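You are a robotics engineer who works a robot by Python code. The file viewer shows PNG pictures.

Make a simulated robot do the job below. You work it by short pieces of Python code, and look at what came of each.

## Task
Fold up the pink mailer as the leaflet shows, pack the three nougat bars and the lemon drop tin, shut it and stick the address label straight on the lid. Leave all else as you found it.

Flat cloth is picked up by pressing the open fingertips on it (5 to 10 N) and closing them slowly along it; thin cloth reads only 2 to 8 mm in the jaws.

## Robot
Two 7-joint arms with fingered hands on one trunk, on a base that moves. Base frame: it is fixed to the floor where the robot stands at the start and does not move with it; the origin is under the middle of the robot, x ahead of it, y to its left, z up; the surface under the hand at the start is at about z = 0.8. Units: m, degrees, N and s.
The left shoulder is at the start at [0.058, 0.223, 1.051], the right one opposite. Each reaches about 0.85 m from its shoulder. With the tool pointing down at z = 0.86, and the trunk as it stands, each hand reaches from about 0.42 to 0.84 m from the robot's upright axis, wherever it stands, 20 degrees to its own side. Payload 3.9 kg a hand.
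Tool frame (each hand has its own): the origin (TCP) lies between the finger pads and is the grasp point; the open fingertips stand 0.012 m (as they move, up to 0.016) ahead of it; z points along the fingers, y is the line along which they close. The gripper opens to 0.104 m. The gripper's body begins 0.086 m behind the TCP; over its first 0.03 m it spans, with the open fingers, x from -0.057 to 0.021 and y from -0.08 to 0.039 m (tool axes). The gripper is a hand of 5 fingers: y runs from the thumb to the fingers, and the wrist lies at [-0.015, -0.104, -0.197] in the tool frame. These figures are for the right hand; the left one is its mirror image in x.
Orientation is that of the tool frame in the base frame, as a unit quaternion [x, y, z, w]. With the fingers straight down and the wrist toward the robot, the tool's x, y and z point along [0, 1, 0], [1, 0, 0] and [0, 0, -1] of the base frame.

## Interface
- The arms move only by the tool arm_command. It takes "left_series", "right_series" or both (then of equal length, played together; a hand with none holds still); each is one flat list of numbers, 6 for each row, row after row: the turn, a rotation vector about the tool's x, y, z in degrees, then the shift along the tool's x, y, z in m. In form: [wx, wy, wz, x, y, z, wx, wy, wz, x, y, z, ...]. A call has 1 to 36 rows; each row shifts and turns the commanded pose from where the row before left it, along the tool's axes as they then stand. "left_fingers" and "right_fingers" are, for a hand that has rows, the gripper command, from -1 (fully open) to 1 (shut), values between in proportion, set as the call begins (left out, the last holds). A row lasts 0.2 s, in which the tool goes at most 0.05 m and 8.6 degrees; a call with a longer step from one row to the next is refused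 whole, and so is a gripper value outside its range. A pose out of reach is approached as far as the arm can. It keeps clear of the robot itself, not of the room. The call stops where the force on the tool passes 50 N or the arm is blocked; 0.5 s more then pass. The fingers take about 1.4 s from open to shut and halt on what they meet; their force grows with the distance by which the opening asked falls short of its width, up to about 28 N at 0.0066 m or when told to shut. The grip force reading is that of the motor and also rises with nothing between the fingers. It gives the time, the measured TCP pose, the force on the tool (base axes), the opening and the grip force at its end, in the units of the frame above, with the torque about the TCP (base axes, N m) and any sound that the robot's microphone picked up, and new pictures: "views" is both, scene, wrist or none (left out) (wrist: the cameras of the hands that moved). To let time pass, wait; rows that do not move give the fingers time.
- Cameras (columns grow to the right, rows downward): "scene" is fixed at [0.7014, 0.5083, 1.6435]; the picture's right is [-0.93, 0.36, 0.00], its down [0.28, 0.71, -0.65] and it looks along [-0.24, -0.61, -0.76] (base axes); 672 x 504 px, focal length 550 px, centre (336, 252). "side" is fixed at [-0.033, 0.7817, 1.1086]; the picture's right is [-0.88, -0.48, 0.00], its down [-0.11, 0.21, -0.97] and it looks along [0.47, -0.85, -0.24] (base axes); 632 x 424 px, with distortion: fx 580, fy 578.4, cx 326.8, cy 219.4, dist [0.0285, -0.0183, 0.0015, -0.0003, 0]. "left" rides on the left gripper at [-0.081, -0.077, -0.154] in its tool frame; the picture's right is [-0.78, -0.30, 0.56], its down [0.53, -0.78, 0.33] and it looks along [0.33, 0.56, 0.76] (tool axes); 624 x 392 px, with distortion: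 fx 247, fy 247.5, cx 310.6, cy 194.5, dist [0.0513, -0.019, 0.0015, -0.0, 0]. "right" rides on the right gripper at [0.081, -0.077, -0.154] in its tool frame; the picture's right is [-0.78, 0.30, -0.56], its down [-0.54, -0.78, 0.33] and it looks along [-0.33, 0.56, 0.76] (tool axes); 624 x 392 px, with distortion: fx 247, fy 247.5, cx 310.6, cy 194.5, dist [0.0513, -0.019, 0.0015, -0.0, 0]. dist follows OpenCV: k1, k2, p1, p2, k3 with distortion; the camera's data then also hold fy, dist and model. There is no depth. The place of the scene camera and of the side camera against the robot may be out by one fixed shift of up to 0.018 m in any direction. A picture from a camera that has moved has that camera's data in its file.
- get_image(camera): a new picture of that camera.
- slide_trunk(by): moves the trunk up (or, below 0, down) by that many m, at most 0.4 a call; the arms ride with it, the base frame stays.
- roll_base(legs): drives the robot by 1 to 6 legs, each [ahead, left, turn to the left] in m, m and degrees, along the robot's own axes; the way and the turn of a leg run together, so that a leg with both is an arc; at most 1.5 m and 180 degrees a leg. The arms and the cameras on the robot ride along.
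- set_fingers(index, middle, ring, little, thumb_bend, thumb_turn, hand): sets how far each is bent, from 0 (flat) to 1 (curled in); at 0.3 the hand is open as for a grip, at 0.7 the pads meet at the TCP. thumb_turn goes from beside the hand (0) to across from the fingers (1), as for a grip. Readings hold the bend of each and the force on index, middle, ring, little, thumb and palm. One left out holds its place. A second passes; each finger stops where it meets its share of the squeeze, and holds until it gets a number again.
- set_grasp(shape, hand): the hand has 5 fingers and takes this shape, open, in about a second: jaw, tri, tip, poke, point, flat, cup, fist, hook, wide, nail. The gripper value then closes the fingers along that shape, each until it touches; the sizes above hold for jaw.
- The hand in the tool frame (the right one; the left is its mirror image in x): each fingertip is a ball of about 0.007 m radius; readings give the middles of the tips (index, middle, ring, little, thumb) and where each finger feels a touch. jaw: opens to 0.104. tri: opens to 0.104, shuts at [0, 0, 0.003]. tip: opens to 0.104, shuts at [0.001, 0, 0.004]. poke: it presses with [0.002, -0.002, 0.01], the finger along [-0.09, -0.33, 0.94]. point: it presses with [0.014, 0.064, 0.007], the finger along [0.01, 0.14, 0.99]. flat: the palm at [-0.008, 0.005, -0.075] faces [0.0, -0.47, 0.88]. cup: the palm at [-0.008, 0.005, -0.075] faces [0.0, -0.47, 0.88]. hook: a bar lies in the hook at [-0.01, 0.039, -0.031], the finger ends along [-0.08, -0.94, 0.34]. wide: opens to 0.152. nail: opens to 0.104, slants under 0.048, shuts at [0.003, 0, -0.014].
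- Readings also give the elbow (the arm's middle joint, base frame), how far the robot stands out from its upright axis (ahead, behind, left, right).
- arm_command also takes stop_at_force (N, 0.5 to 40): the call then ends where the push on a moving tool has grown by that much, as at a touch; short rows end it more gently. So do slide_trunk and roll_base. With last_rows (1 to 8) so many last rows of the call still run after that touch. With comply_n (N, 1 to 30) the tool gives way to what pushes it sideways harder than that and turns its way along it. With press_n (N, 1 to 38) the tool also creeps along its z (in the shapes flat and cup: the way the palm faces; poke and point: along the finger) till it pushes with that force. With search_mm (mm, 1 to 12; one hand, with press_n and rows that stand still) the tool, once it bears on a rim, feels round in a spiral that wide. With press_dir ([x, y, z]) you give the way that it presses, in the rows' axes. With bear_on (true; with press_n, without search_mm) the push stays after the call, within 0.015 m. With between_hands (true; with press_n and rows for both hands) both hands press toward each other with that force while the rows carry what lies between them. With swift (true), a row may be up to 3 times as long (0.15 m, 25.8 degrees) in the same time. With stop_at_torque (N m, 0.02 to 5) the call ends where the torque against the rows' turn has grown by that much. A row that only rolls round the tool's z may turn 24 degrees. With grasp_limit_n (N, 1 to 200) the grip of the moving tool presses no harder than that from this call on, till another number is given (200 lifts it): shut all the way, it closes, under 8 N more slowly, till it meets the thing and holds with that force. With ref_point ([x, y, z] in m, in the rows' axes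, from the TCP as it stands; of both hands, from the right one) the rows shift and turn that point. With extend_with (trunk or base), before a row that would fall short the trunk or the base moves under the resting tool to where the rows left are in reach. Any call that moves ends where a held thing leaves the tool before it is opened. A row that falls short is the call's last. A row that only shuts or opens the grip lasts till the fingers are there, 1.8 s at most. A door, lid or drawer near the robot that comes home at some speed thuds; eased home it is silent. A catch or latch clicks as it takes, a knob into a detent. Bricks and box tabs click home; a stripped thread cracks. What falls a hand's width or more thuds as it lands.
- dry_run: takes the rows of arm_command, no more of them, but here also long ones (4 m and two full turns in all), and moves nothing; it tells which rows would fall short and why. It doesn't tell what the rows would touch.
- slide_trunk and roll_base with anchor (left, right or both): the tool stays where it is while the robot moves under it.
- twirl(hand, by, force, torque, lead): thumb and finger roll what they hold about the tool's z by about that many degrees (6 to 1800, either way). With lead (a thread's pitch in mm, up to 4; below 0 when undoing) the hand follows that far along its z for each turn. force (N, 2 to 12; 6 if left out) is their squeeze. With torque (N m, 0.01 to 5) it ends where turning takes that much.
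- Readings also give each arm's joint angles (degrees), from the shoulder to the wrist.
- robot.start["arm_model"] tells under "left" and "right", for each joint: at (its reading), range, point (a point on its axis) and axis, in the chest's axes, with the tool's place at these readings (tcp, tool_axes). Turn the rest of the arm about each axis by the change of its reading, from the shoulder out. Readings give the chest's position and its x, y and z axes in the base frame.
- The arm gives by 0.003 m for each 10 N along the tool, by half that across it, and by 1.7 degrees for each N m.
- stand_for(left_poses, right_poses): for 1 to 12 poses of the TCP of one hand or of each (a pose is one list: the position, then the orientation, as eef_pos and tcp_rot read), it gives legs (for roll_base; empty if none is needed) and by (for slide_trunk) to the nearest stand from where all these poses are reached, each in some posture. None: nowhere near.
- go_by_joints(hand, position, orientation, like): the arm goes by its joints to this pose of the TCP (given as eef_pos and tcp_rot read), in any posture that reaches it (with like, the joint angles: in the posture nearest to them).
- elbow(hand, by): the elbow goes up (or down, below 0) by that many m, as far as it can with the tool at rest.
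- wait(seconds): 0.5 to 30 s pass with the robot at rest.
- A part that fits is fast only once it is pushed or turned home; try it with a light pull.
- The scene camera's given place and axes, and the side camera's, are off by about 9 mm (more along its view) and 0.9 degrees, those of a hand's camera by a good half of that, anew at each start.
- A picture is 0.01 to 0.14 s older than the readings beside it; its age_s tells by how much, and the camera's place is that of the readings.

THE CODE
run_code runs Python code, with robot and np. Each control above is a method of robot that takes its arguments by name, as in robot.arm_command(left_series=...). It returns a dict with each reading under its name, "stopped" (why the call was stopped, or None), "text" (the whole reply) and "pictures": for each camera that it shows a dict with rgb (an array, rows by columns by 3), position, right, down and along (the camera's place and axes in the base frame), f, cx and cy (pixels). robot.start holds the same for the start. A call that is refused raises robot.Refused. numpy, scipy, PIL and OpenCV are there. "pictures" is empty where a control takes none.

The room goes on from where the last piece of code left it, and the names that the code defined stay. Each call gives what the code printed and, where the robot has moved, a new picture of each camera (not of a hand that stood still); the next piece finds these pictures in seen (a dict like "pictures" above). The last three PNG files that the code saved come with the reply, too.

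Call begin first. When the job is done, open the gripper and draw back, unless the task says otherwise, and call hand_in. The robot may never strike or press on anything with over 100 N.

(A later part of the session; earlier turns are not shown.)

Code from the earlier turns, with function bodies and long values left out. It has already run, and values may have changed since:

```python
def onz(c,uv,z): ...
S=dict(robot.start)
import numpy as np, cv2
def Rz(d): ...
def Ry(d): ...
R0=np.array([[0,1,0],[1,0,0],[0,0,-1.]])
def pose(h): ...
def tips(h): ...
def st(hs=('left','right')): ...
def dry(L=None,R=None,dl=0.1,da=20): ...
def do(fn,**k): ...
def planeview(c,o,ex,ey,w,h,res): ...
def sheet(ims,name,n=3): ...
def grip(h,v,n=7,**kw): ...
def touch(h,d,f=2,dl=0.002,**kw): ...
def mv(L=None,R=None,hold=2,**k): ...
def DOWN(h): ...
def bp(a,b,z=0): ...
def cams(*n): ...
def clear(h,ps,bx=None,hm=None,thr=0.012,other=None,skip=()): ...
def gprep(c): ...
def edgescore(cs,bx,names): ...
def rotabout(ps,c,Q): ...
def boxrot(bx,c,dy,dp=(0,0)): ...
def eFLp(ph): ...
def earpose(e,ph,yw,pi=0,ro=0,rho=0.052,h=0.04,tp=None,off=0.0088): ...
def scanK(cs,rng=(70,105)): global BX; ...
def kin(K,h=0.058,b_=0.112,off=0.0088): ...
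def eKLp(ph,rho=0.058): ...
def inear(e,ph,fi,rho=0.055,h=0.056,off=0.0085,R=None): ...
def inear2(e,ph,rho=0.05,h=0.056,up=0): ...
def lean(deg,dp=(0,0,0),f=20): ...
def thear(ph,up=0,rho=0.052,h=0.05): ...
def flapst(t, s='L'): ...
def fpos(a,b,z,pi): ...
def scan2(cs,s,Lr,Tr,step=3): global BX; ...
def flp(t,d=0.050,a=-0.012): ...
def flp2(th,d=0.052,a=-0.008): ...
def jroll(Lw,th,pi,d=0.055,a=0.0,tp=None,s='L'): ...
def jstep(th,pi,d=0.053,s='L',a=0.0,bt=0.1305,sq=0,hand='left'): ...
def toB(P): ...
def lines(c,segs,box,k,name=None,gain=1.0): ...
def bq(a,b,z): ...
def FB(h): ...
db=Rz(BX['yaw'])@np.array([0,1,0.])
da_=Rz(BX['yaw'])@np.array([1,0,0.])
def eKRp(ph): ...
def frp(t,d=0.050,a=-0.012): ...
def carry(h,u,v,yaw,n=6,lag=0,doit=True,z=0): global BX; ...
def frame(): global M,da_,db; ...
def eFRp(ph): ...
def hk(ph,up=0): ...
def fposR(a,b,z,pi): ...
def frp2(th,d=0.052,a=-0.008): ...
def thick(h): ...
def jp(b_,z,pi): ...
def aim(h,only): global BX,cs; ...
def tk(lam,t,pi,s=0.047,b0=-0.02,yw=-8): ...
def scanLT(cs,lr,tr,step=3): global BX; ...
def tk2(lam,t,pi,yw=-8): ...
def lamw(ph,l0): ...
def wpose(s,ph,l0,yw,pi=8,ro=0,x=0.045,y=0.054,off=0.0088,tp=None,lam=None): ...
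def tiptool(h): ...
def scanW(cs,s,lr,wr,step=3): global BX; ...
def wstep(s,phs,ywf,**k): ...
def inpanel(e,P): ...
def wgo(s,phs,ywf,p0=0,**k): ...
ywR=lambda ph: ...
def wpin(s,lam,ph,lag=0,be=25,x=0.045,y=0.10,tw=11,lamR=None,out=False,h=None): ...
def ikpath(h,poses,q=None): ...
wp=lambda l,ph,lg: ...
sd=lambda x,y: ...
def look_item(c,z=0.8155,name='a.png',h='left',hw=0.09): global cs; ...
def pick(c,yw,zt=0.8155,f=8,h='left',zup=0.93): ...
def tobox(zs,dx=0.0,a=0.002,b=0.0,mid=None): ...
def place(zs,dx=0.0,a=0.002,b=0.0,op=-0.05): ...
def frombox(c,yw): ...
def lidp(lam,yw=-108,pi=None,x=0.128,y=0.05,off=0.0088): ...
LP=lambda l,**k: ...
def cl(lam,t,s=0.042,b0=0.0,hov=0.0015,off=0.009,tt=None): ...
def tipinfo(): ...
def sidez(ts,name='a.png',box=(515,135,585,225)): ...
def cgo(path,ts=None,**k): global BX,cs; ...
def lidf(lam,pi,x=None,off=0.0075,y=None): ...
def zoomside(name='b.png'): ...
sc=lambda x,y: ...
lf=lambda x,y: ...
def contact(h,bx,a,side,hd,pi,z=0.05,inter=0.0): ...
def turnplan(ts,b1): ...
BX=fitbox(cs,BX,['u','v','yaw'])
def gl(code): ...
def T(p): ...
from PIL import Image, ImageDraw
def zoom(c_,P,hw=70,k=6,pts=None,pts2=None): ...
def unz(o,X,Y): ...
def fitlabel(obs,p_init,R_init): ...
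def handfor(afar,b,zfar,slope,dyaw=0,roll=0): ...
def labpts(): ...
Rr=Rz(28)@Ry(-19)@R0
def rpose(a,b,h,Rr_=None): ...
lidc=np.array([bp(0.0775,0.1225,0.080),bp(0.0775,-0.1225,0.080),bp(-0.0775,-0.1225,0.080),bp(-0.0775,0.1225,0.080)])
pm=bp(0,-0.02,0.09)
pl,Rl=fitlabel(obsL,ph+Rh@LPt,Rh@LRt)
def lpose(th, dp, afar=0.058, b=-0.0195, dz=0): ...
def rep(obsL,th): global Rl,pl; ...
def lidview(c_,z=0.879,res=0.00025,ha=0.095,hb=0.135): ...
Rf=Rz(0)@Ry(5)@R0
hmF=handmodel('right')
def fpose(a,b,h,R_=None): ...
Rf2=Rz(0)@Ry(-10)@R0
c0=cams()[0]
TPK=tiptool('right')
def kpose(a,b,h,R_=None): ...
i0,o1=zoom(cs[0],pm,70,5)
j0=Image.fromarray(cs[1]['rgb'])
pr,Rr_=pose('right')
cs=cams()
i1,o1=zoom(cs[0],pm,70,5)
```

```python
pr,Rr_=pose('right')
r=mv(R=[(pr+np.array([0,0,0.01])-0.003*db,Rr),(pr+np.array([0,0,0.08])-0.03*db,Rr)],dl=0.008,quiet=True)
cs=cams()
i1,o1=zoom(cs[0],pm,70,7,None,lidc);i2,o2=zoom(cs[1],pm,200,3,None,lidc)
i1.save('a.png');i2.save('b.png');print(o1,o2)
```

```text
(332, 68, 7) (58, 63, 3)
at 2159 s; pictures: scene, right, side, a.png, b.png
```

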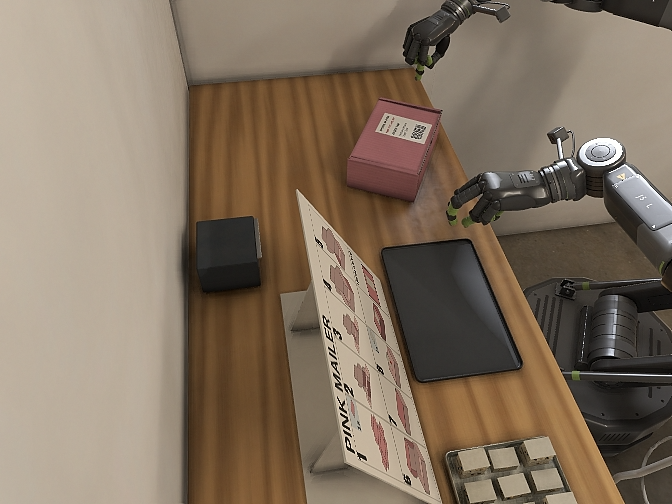

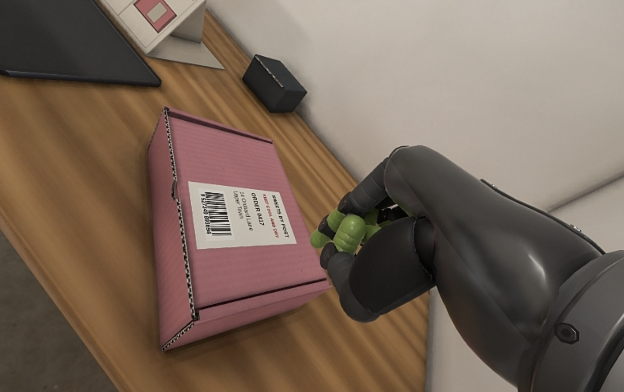

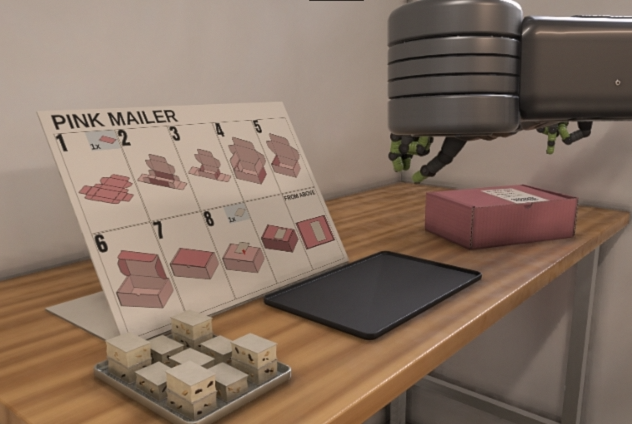

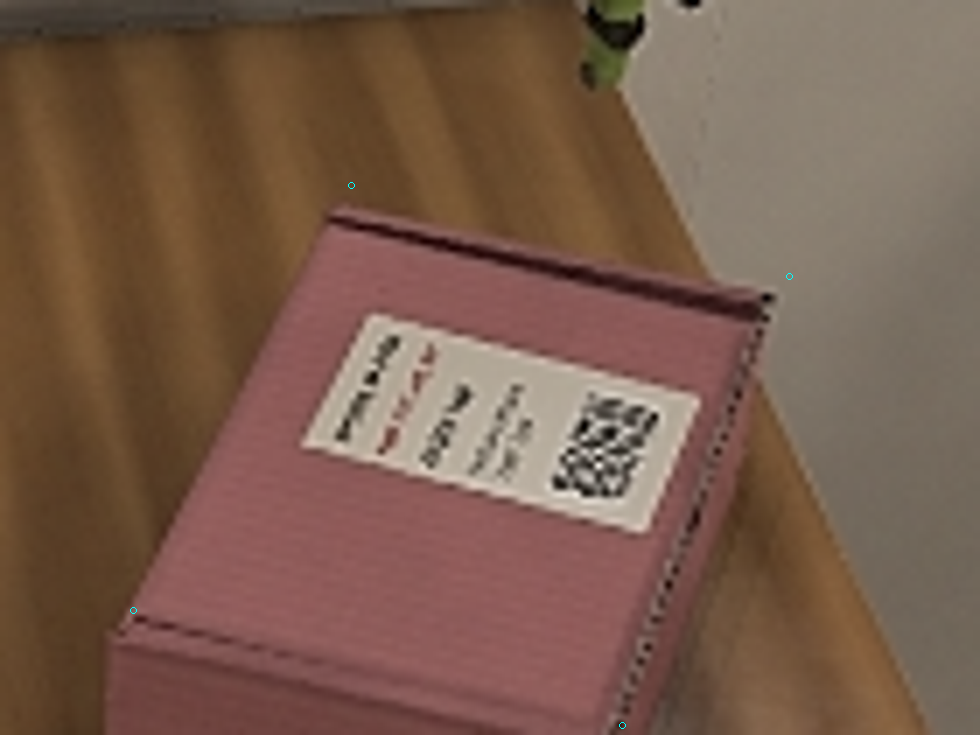

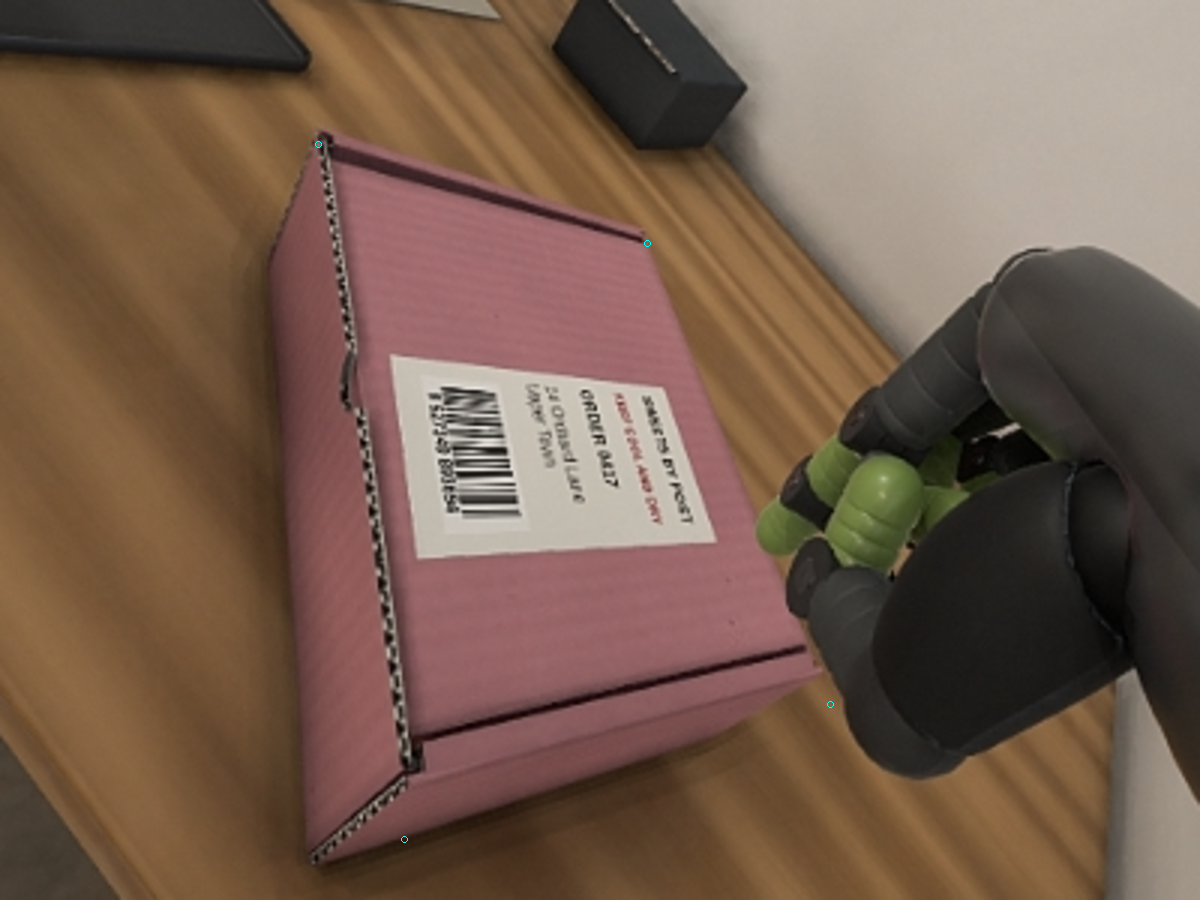

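```python
obsL=[(cs[1],'NR',unz(o2,417,558),.7),(cs[1],'NL',unz(o2,390,354),.7),(cs[1],'FL',unz(o2,664,388),.7),(cs[1],'FR',unz(o2,716,542),.7),
 (cs[0],'FL',unz(o1,301,445),1),(cs[0],'NL',unz(o1,645,534),1),(cs[0],'FR',unz(o1,372,312),1),(cs[0],'NR',unz(o1,701,397),1)]
rep(obsL,-2)
cn=toB(np.array([onz(cs[1],unz(o2,*xy),0.8815) for xy in ((644,230),(820,672),(406,772),(319,130))]).reshape(4,3)); print(cn.round(4),cn.mean(0))
LP0,LR0=pl.copy(),Rl.copy()
def lab(x,y,h):
    tg=LP0+LR0@np.array([x,y,0])+np.array([0,0,h+0.007]); return tg-Rr@TPK[0],Rr
log=[]
for x,y in ((0,0),(0.022,0),(0.044,0),(-0.022,0),(-0.044,0)):
    mv(R=[lab(x,y,0.010)],dl=0.012,quiet=True,hold=1)
    r=mv(R=[lab(x,y,-0.009)],dl=0.002,stop_at_force=6,quiet=True,hold=3)
    f1=S['right_finger forces'][0]
    do('wait',seconds=0.5)
    log.append((x,y,f1,S['right_finger forces'][0],S['right_mean force'][2],round(float(tips('right')[0][2]),4)))
    pr,_=pose('right'); mv(R=[(pr+np.array([0,0,0.014]),Rr)],dl=0.007,quiet=True,hold=1)
for l in log: print(l)
```

```text
res [-0.1  0.1 -0.2 -0.2  0.2  0.1  0.6  0.1 -0.2  0.2  0.2  0.1 -0.4  0.3  0.5  0. ]
[[-0.0057 -0.0135  0.0777]] dyaw -1.15 slope -1.3 roll -0.1
corners [[0.0515, -0.0532, 0.0791], [-0.0645, -0.0508, 0.0765], [-0.063, 0.0261, 0.0764], [0.053, 0.0238, 0.0789]]
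tips in label frame [[-0.1646, 0.3304, 0.1033], [-0.1718, 0.3461, 0.1028], [-0.1924, 0.326, 0.09]]
[[ 0.0789  0.1333  0.08  ]
 [ 0.0785 -0.1104  0.08  ]
 [-0.0755 -0.1083  0.08  ]
 [-0.0766  0.1318  0.08  ]] [0.0013003  0.01158299 0.08      ]
STOPPED stopped in row 10 (right hand): the force on the tool changed by as much as was asked; the commanded pose now lies on the row's line, as far along as the tool got
STOPPED stopped in row 11 (right hand): the force on the tool changed by as much as was asked; the commanded pose now lies on the row's line, as far along as the tool got
STOPPED stopped in row 9 (right hand): the force on the tool changed by as much as was asked; the commanded pose now lies on the row's line, as far along as the tool got
STOPPED stopped in row 11 (right hand): the force on the tool changed by as much as was asked; the commanded pose now lies on the row's line, as far along as the tool got
STOPPED stopped in row 10 (right hand): the force on the tool changed by as much as was asked; the commanded pose now lies on the row's line, as far along as the tool got
(0, 0, 0.7, 1.1, 0.94, 0.8848)
(0.022, 0, 2.1, 2.7, 2.07, 0.8852)
(0.044, 0, 1.4, 1.7, 1.02, 0.8867)
(-0.022, 0, 1.4, 1.4, 1.18, 0.8848)
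(-0.044, 0, 1.0, 1.4, 1.67, 0.8825)
at 2186 s; pictures: scene, right, side
```

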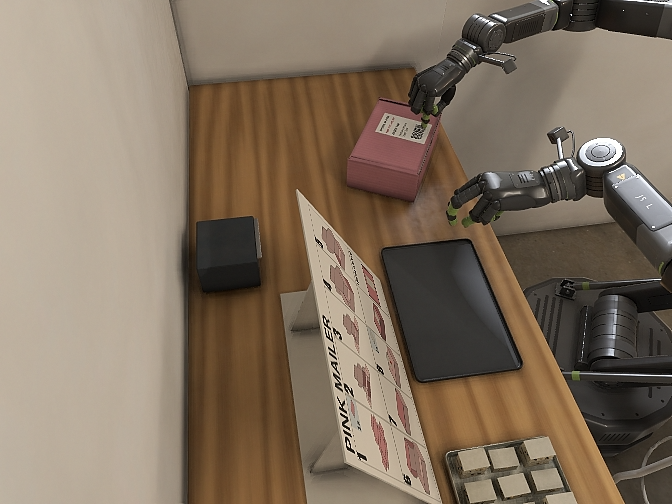

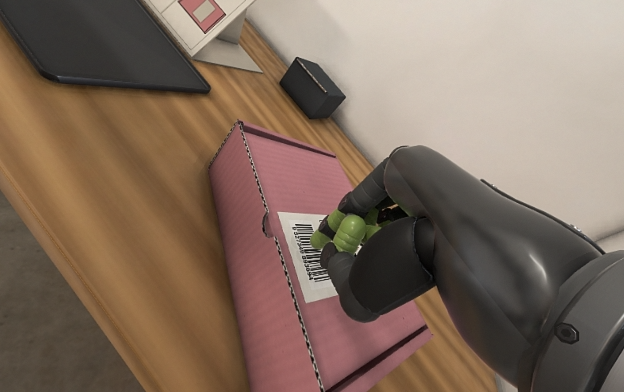

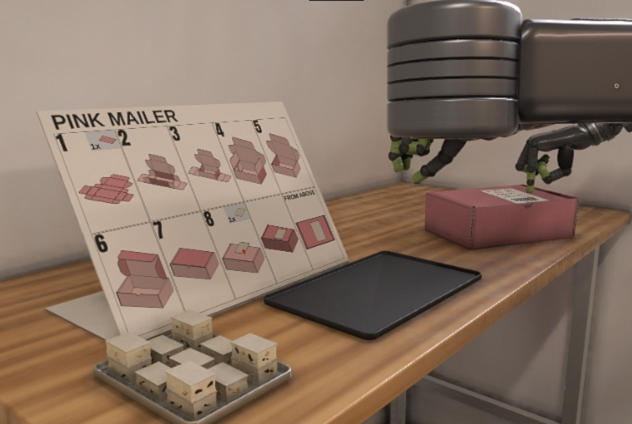

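```python
print(DOWN('right'))
log=[]
grid=[(x,0) for x in (-0.044,-0.022,0,0.022,0.044)]+[(x,0.025) for x in (0.044,0.022,0,-0.022,-0.044)]+[(x,-0.025) for x in (-0.044,-0.022,0,0.022,0.044)]
for x,y in grid:
    mv(R=[lab(x,y,0.010),lab(x,y,0.002)],dl=0.008,quiet=True,hold=2)
    r=do('arm_command',right_series=[0.0]*6*10,press_n=7,press_dir=[float(v) for v in DOWN('right')])
    log.append((x,y,S['right_finger forces'][0],S['right_mean force'],((tips('right')[0]-LP0)@LR0).round(4).tolist()))
    pr,_=pose('right'); mv(R=[(pr+np.array([0,0,0.014]),Rr)],dl=0.007,quiet=True,hold=1)
    if log[-1][-1][2]<-0.002: print('lid sinks'); break
for l in log: print(l)
```

```text
[0.0016658950486119484, -0.3258574709793284, 0.9454174387013619]
(-0.044, 0, 5.8, [-0.56, 0.25, 5.53], [-0.0459, -0.0017, 0.0051])
(-0.022, 0, 6.6, [-0.38, 0.03, 5.3], [-0.0237, -0.0022, 0.0052])
(0, 0, 6.6, [-0.88, 0.19, 5.66], [-0.0013, -0.0016, 0.0056])
(0.022, 0, 7.4, [-0.84, -0.92, 5.57], [0.0207, -0.0036, 0.0054])
(0.044, 0, 6.8, [-0.62, -0.29, 5.03], [0.0413, -0.0018, 0.0067])
(0.044, 0.025, 6.8, [-0.59, -0.2, 5.38], [0.0425, 0.0227, 0.0072])
(0.022, 0.025, 7.2, [-0.22, -1.02, 6.03], [0.0209, 0.0238, 0.0069])
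(0, 0.025, 7.0, [-0.21, -0.63, 5.25], [-0.0008, 0.0227, 0.0073])
(-0.022, 0.025, 6.9, [-0.54, 0.29, 5.73], [-0.0247, 0.0239, 0.0066])
(-0.044, 0.025, 6.5, [-0.18, -0.37, 5.3], [-0.0454, 0.0228, 0.0053])
(-0.044, -0.025, 6.1, [-1.31, 0.27, 5.56], [-0.0433, -0.0284, 0.0038])
(-0.022, -0.025, 7.7, [-0.33, -0.12, 5.51], [-0.0224, -0.0272, 0.0068])
(0, -0.025, 6.3, [-0.4, -0.95, 5.59], [-0.002, -0.0263, 0.0061])
(0.022, -0.025, 6.4, [-0.66, -0.96, 5.75], [0.0216, -0.0264, 0.0076])
(0.044, -0.025, 6.6, [0.01, -0.09, 4.78], [0.0431, -0.027, 0.0068])
at 2255 s; pictures: scene, right, side
```

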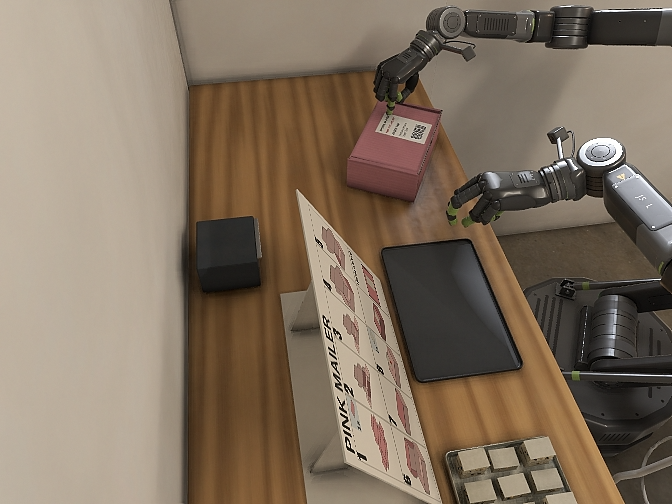

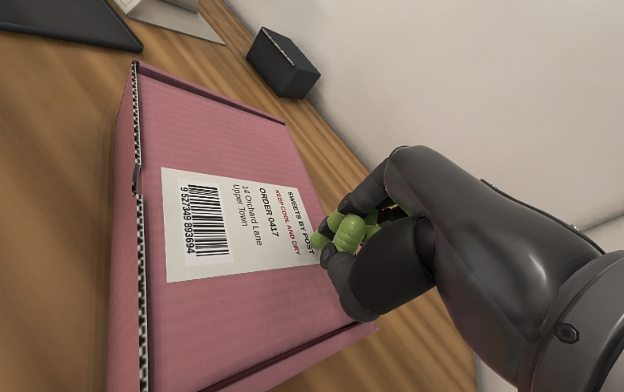

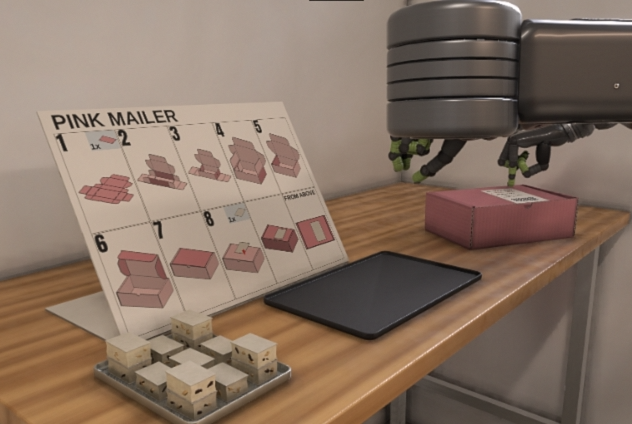

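```python
for x,y in ((0.03,0),(0,0),(-0.025,0)):
    mv(R=[lab(x,y,0.010),lab(x,y,0.002)],dl=0.008,quiet=True,hold=2)
    r=do('arm_command',right_series=[0.0]*6*12,press_n=10,press_dir=[float(v) for v in DOWN('right')])
    print(x,y,S['right_finger forces'][0],S['right_mean force'],((tips('right')[0]-LP0)@LR0).round(4).tolist(),r['stopped'])
    pr,_=pose('right'); mv(R=[(pr+np.array([0,0,0.016]),Rr)],dl=0.008,quiet=True,hold=1)
pr,_=pose('right')
r=mv(R=[(pr+np.array([0,0,0.05]),Rr),(np.array([0.27,-0.44,0.99]),Rz(20)@Ry(-8)@R0)],dl=0.012,da=3)
cs=cams()
BX['u']+=0.0013*da_[0]+0.0116*db[0];BX['v']+=0.0013*da_[1]+0.0116*db[1]; frame()
im=planeview(cs[1],bp(0.10,0.145,0.078),-db,-da_,0.29,0.20,0.0003)
print(type(im))
(im if isinstance(im,Image.Image) else Image.fromarray(im)).save('a.png')
s0=robot.start['pictures']
sheet([Image.fromarray(s0['scene']['rgb']),Image.fromarray(cs[0]['rgb'])],'b.png',2)
sheet([Image.fromarray(s0['side']['rgb']),Image.fromarray(cs[3]['rgb'])],'c.png',2)
```

```text
0.03 0 9.1 [-2.23, -1.08, 8.57] [0.0279, -0.0034, 0.0068] None
0 0 8.9 [-1.38, -0.55, 8.46] [0.0007, -0.0003, 0.0053] None
-0.025 0 10.0 [-1.14, -1.29, 8.43] [-0.026, -0.0012, 0.0059] None
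R p [ 0.27   -0.4406  0.9903] z [ 0.12  0.05 -0.99] y [0.93 0.34 0.13] F [-0.  -0.3  0.5] gap 0.0 ff [0.1, 0.1, 0.0, 0.0, 0.0, 0.0] elb [-0.14 -0.49  1.09] q [91, 12, -61, 49, 82, -65, -20]
<class 'PIL.Image.Image'>
at 2274 s; pictures: scene, right, side, a.png, b.png, c.png
```

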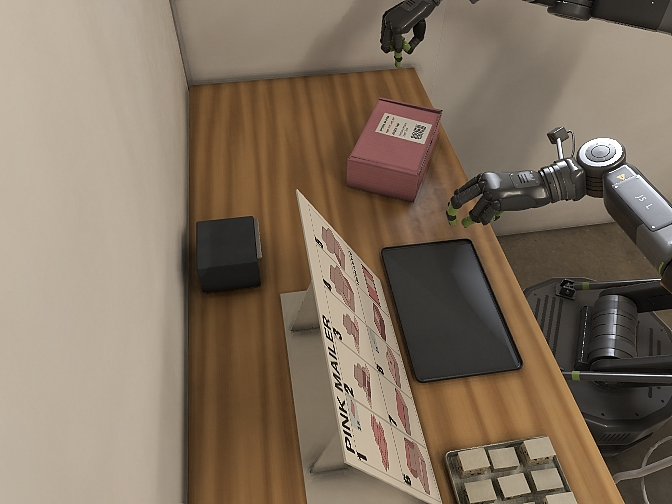

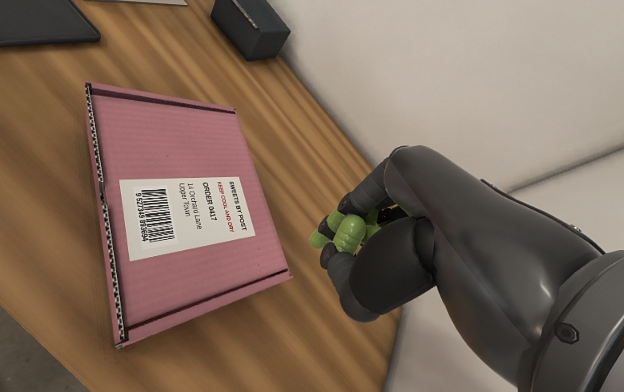

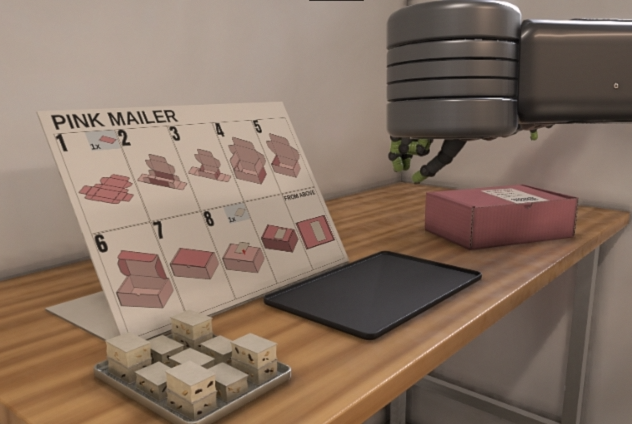

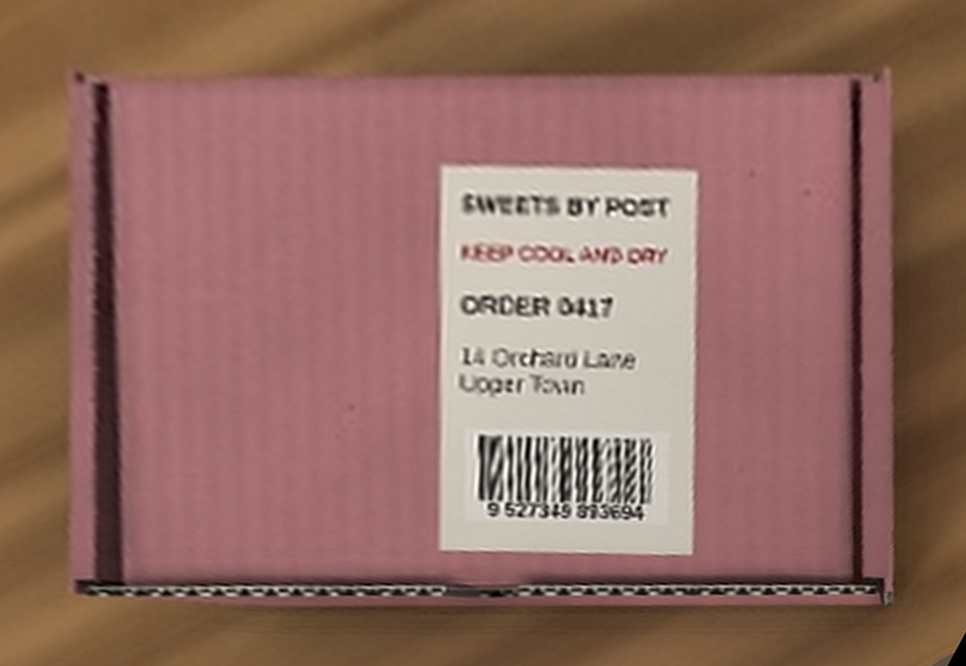

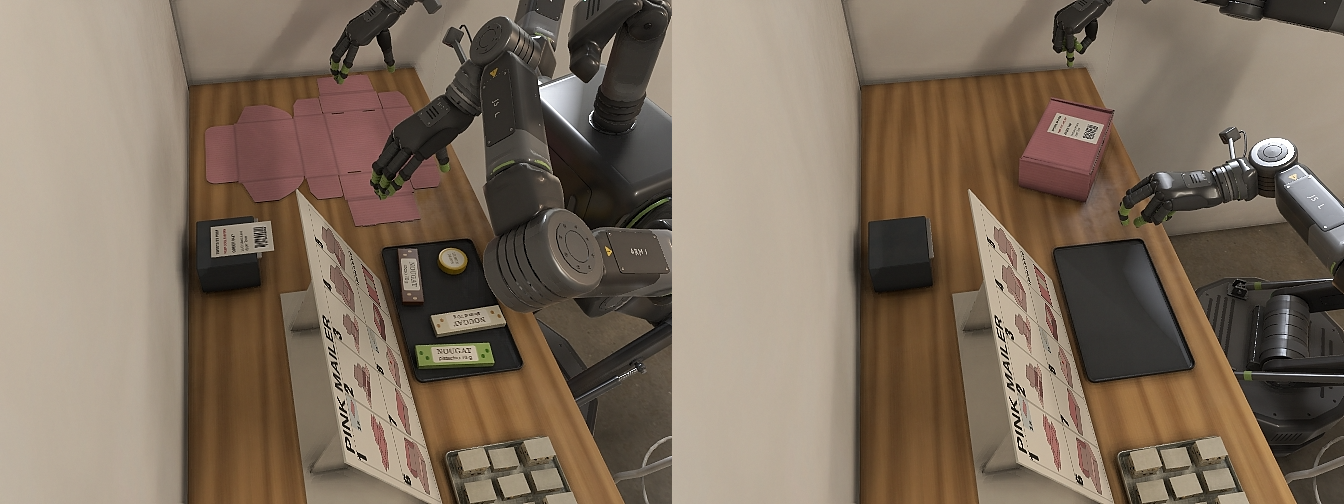

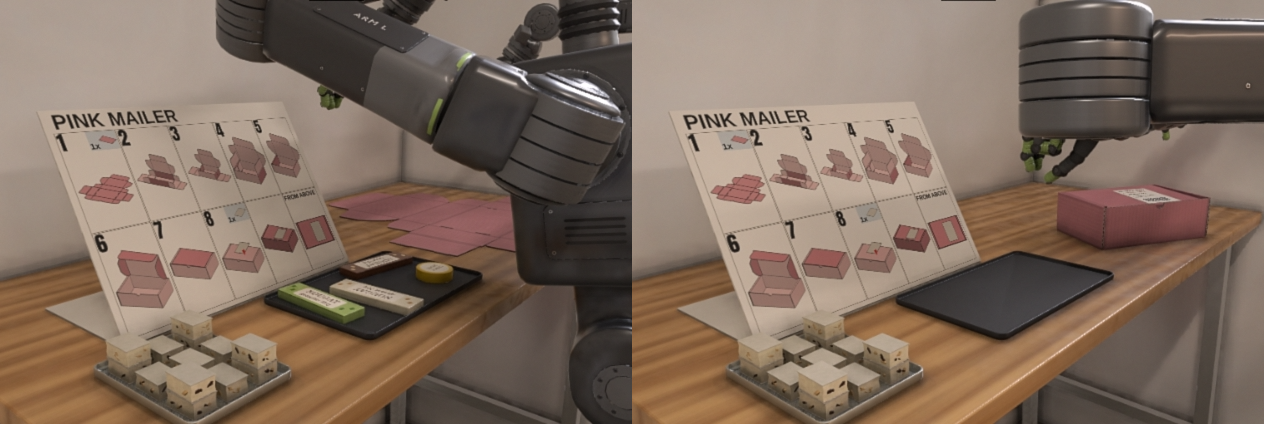

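```python
wr=[(np.array([0.12,-0.47,1.01]),Rz(12)@Ry(-10)@R0)]
wl=[(np.array([0.25,0.04,1.01]),Rz(-5)@Ry(-28)@R0)]
r=dry(R=wr); print('fall short' in r['text']); r=dry(L=wl); print('fall short' in r['text'])
r=mv(R=wr,dl=0.015,da=3); r=mv(L=wl,dl=0.015,da=3)
do('set_grasp',shape='jaw',hand='right'); do('set_grasp',shape='jaw',hand='left')
grip('right',-1,n=5,grasp_limit_n=200); grip('left',-1,n=5,grasp_limit_n=200)
do('wait',seconds=8); st()
cs=cams()
i1,o1=zoom(cs[0],bp(0,0,0.06),75,6);i3,o3=zoom(cs[3],bp(0,0,0.05),95,5)
i1.save('a.png');i3.save('c.png')
```

```text
every row is in reach
right fingertips at the last pose, as now bent (base frame): [[0.032, -0.48, 1.008], [0.021, -0.492, 1.057], [0.016, -0.508, 1.064], [0.013, -0.52, 1.07], [0.022, -0.477, 1.051]]
False
every row is in reach
left fingertips at the last pose, as now bent (base frame): [[0.274, -0.018, 1.017], [0.278, -0.001, 1.017], [0.227, 0.027, 1.066], [0.227, 0.039, 1.07], [0.249, -0.004, 1.004]]
False
R p [ 0.119  -0.4673  1.0111] z [ 0.17  0.03 -0.98] y [0.96 0.2  0.17] F [-0.6 -0.   0.2] gap 0.0 ff [0.0, 0.0, 0.0, 0.1, 0.0, 0.0] elb [-0.29 -0.59  1.07] q [86, 43, -61, 96, 78, -66, 8]
  err right [-0.001   0.0027  0.0011] 0.2
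  >> left hand out of reach, approached as far as the arm can: row 3 (row 3: joint 4 at its end (1 is at the shoulder); short by 0.007 m and 0.0 degrees)
L p [0.2541 0.0386 1.0042] z [ 0.47 -0.04 -0.88] y [ 0.88 -0.07  0.47] F [-0.3 -0.7  0.2] gap 0.0164 ff [0.0, 0.0, 0.0, 0.1, 0.0, 0.0] elb [0.03 0.37 1.11] q [108, 88, -97, 144, 30, -84, 84]
  err left [ 0.0041 -0.0014 -0.0058] 0.4
L p [0.2541 0.039  1.004 ] z [ 0.47 -0.04 -0.88] y [ 0.88 -0.07  0.47] F [ 0.2 -0.5  0.3] gap 0.103 ff [0.0, 0.0, 0.0, 0.1, 0.1, 0.1] elb [0.03 0.37 1.11] q [108, 88, -97, 144, 30, -84, 84]
R p [ 0.1194 -0.4673  1.0111] z [ 0.17  0.04 -0.99] y [0.96 0.2  0.17] F [-0.3  0.6  0.8] gap 0.097 ff [0.0, 0.1, 0.0, 0.0, 0.1, 0.0] elb [-0.28 -0.59  1.07] q [86, 43, -61, 96, 78, -66, 8]
at 2294 s; pictures: scene, right, left, side, a.png, c.png
```

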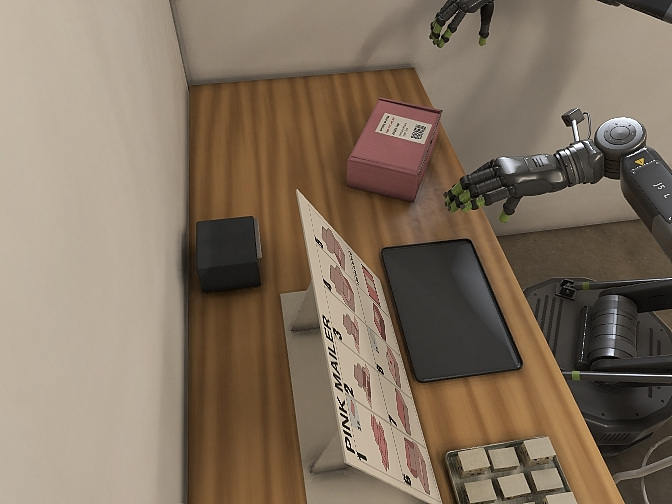

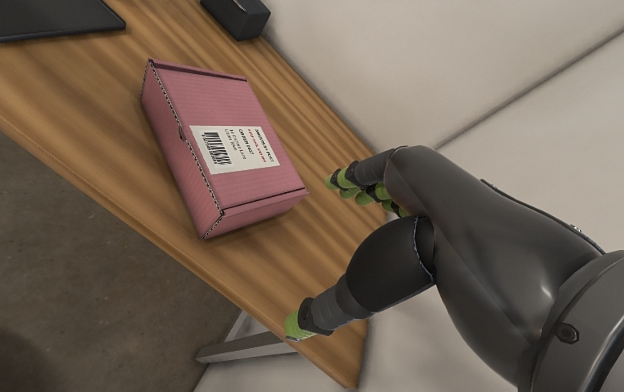

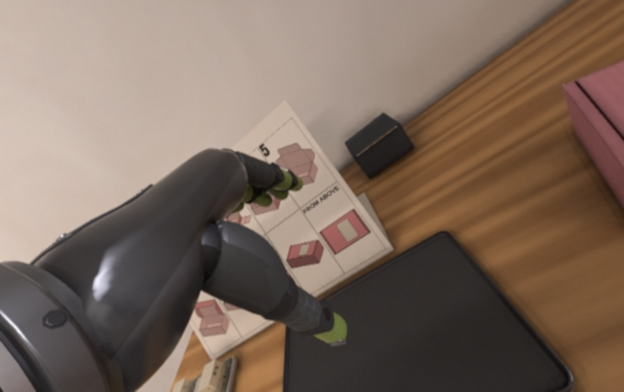

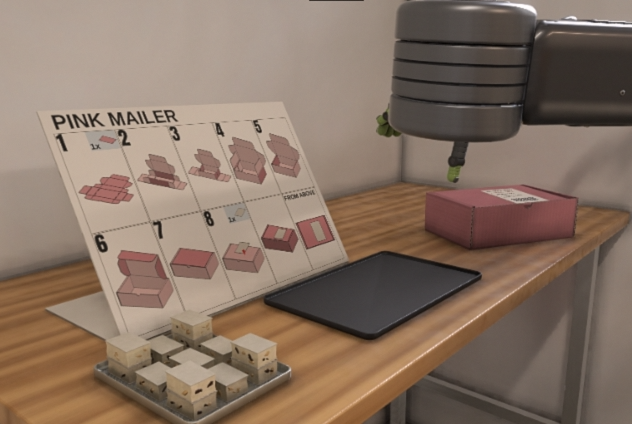

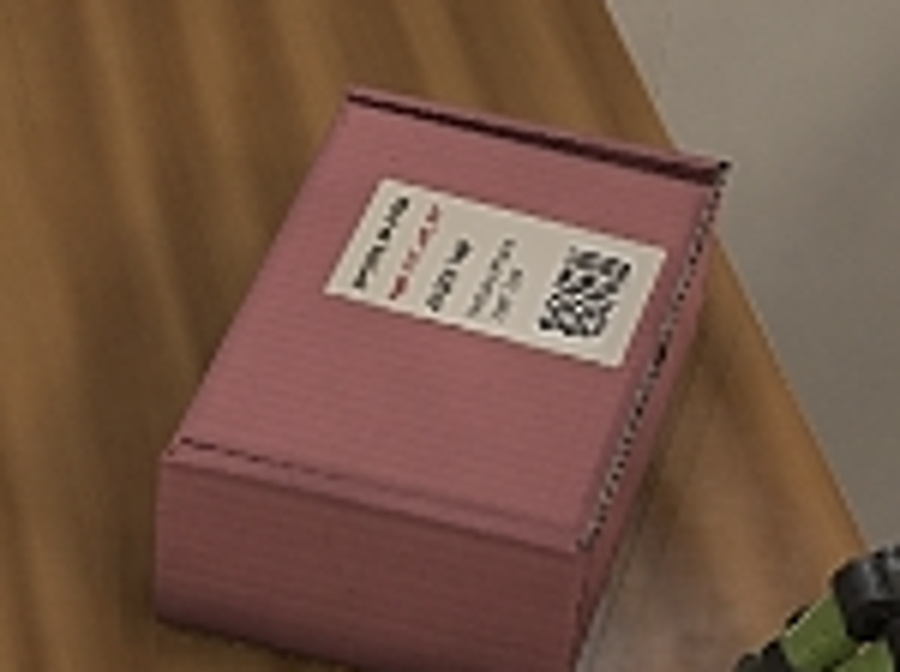

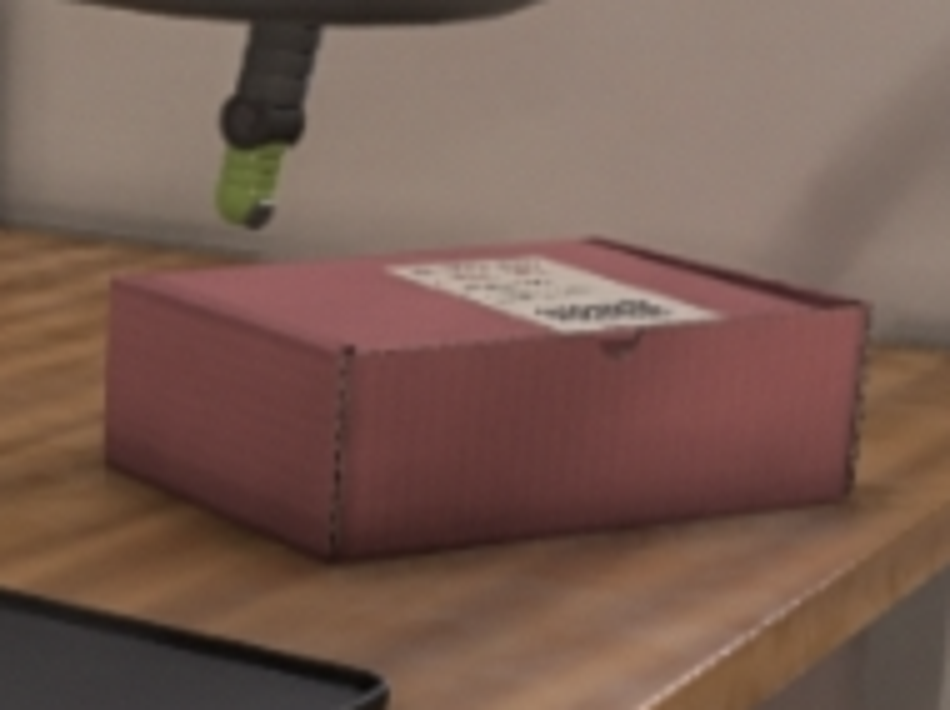

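Request:
hand_in()

```text
Handed in.
```

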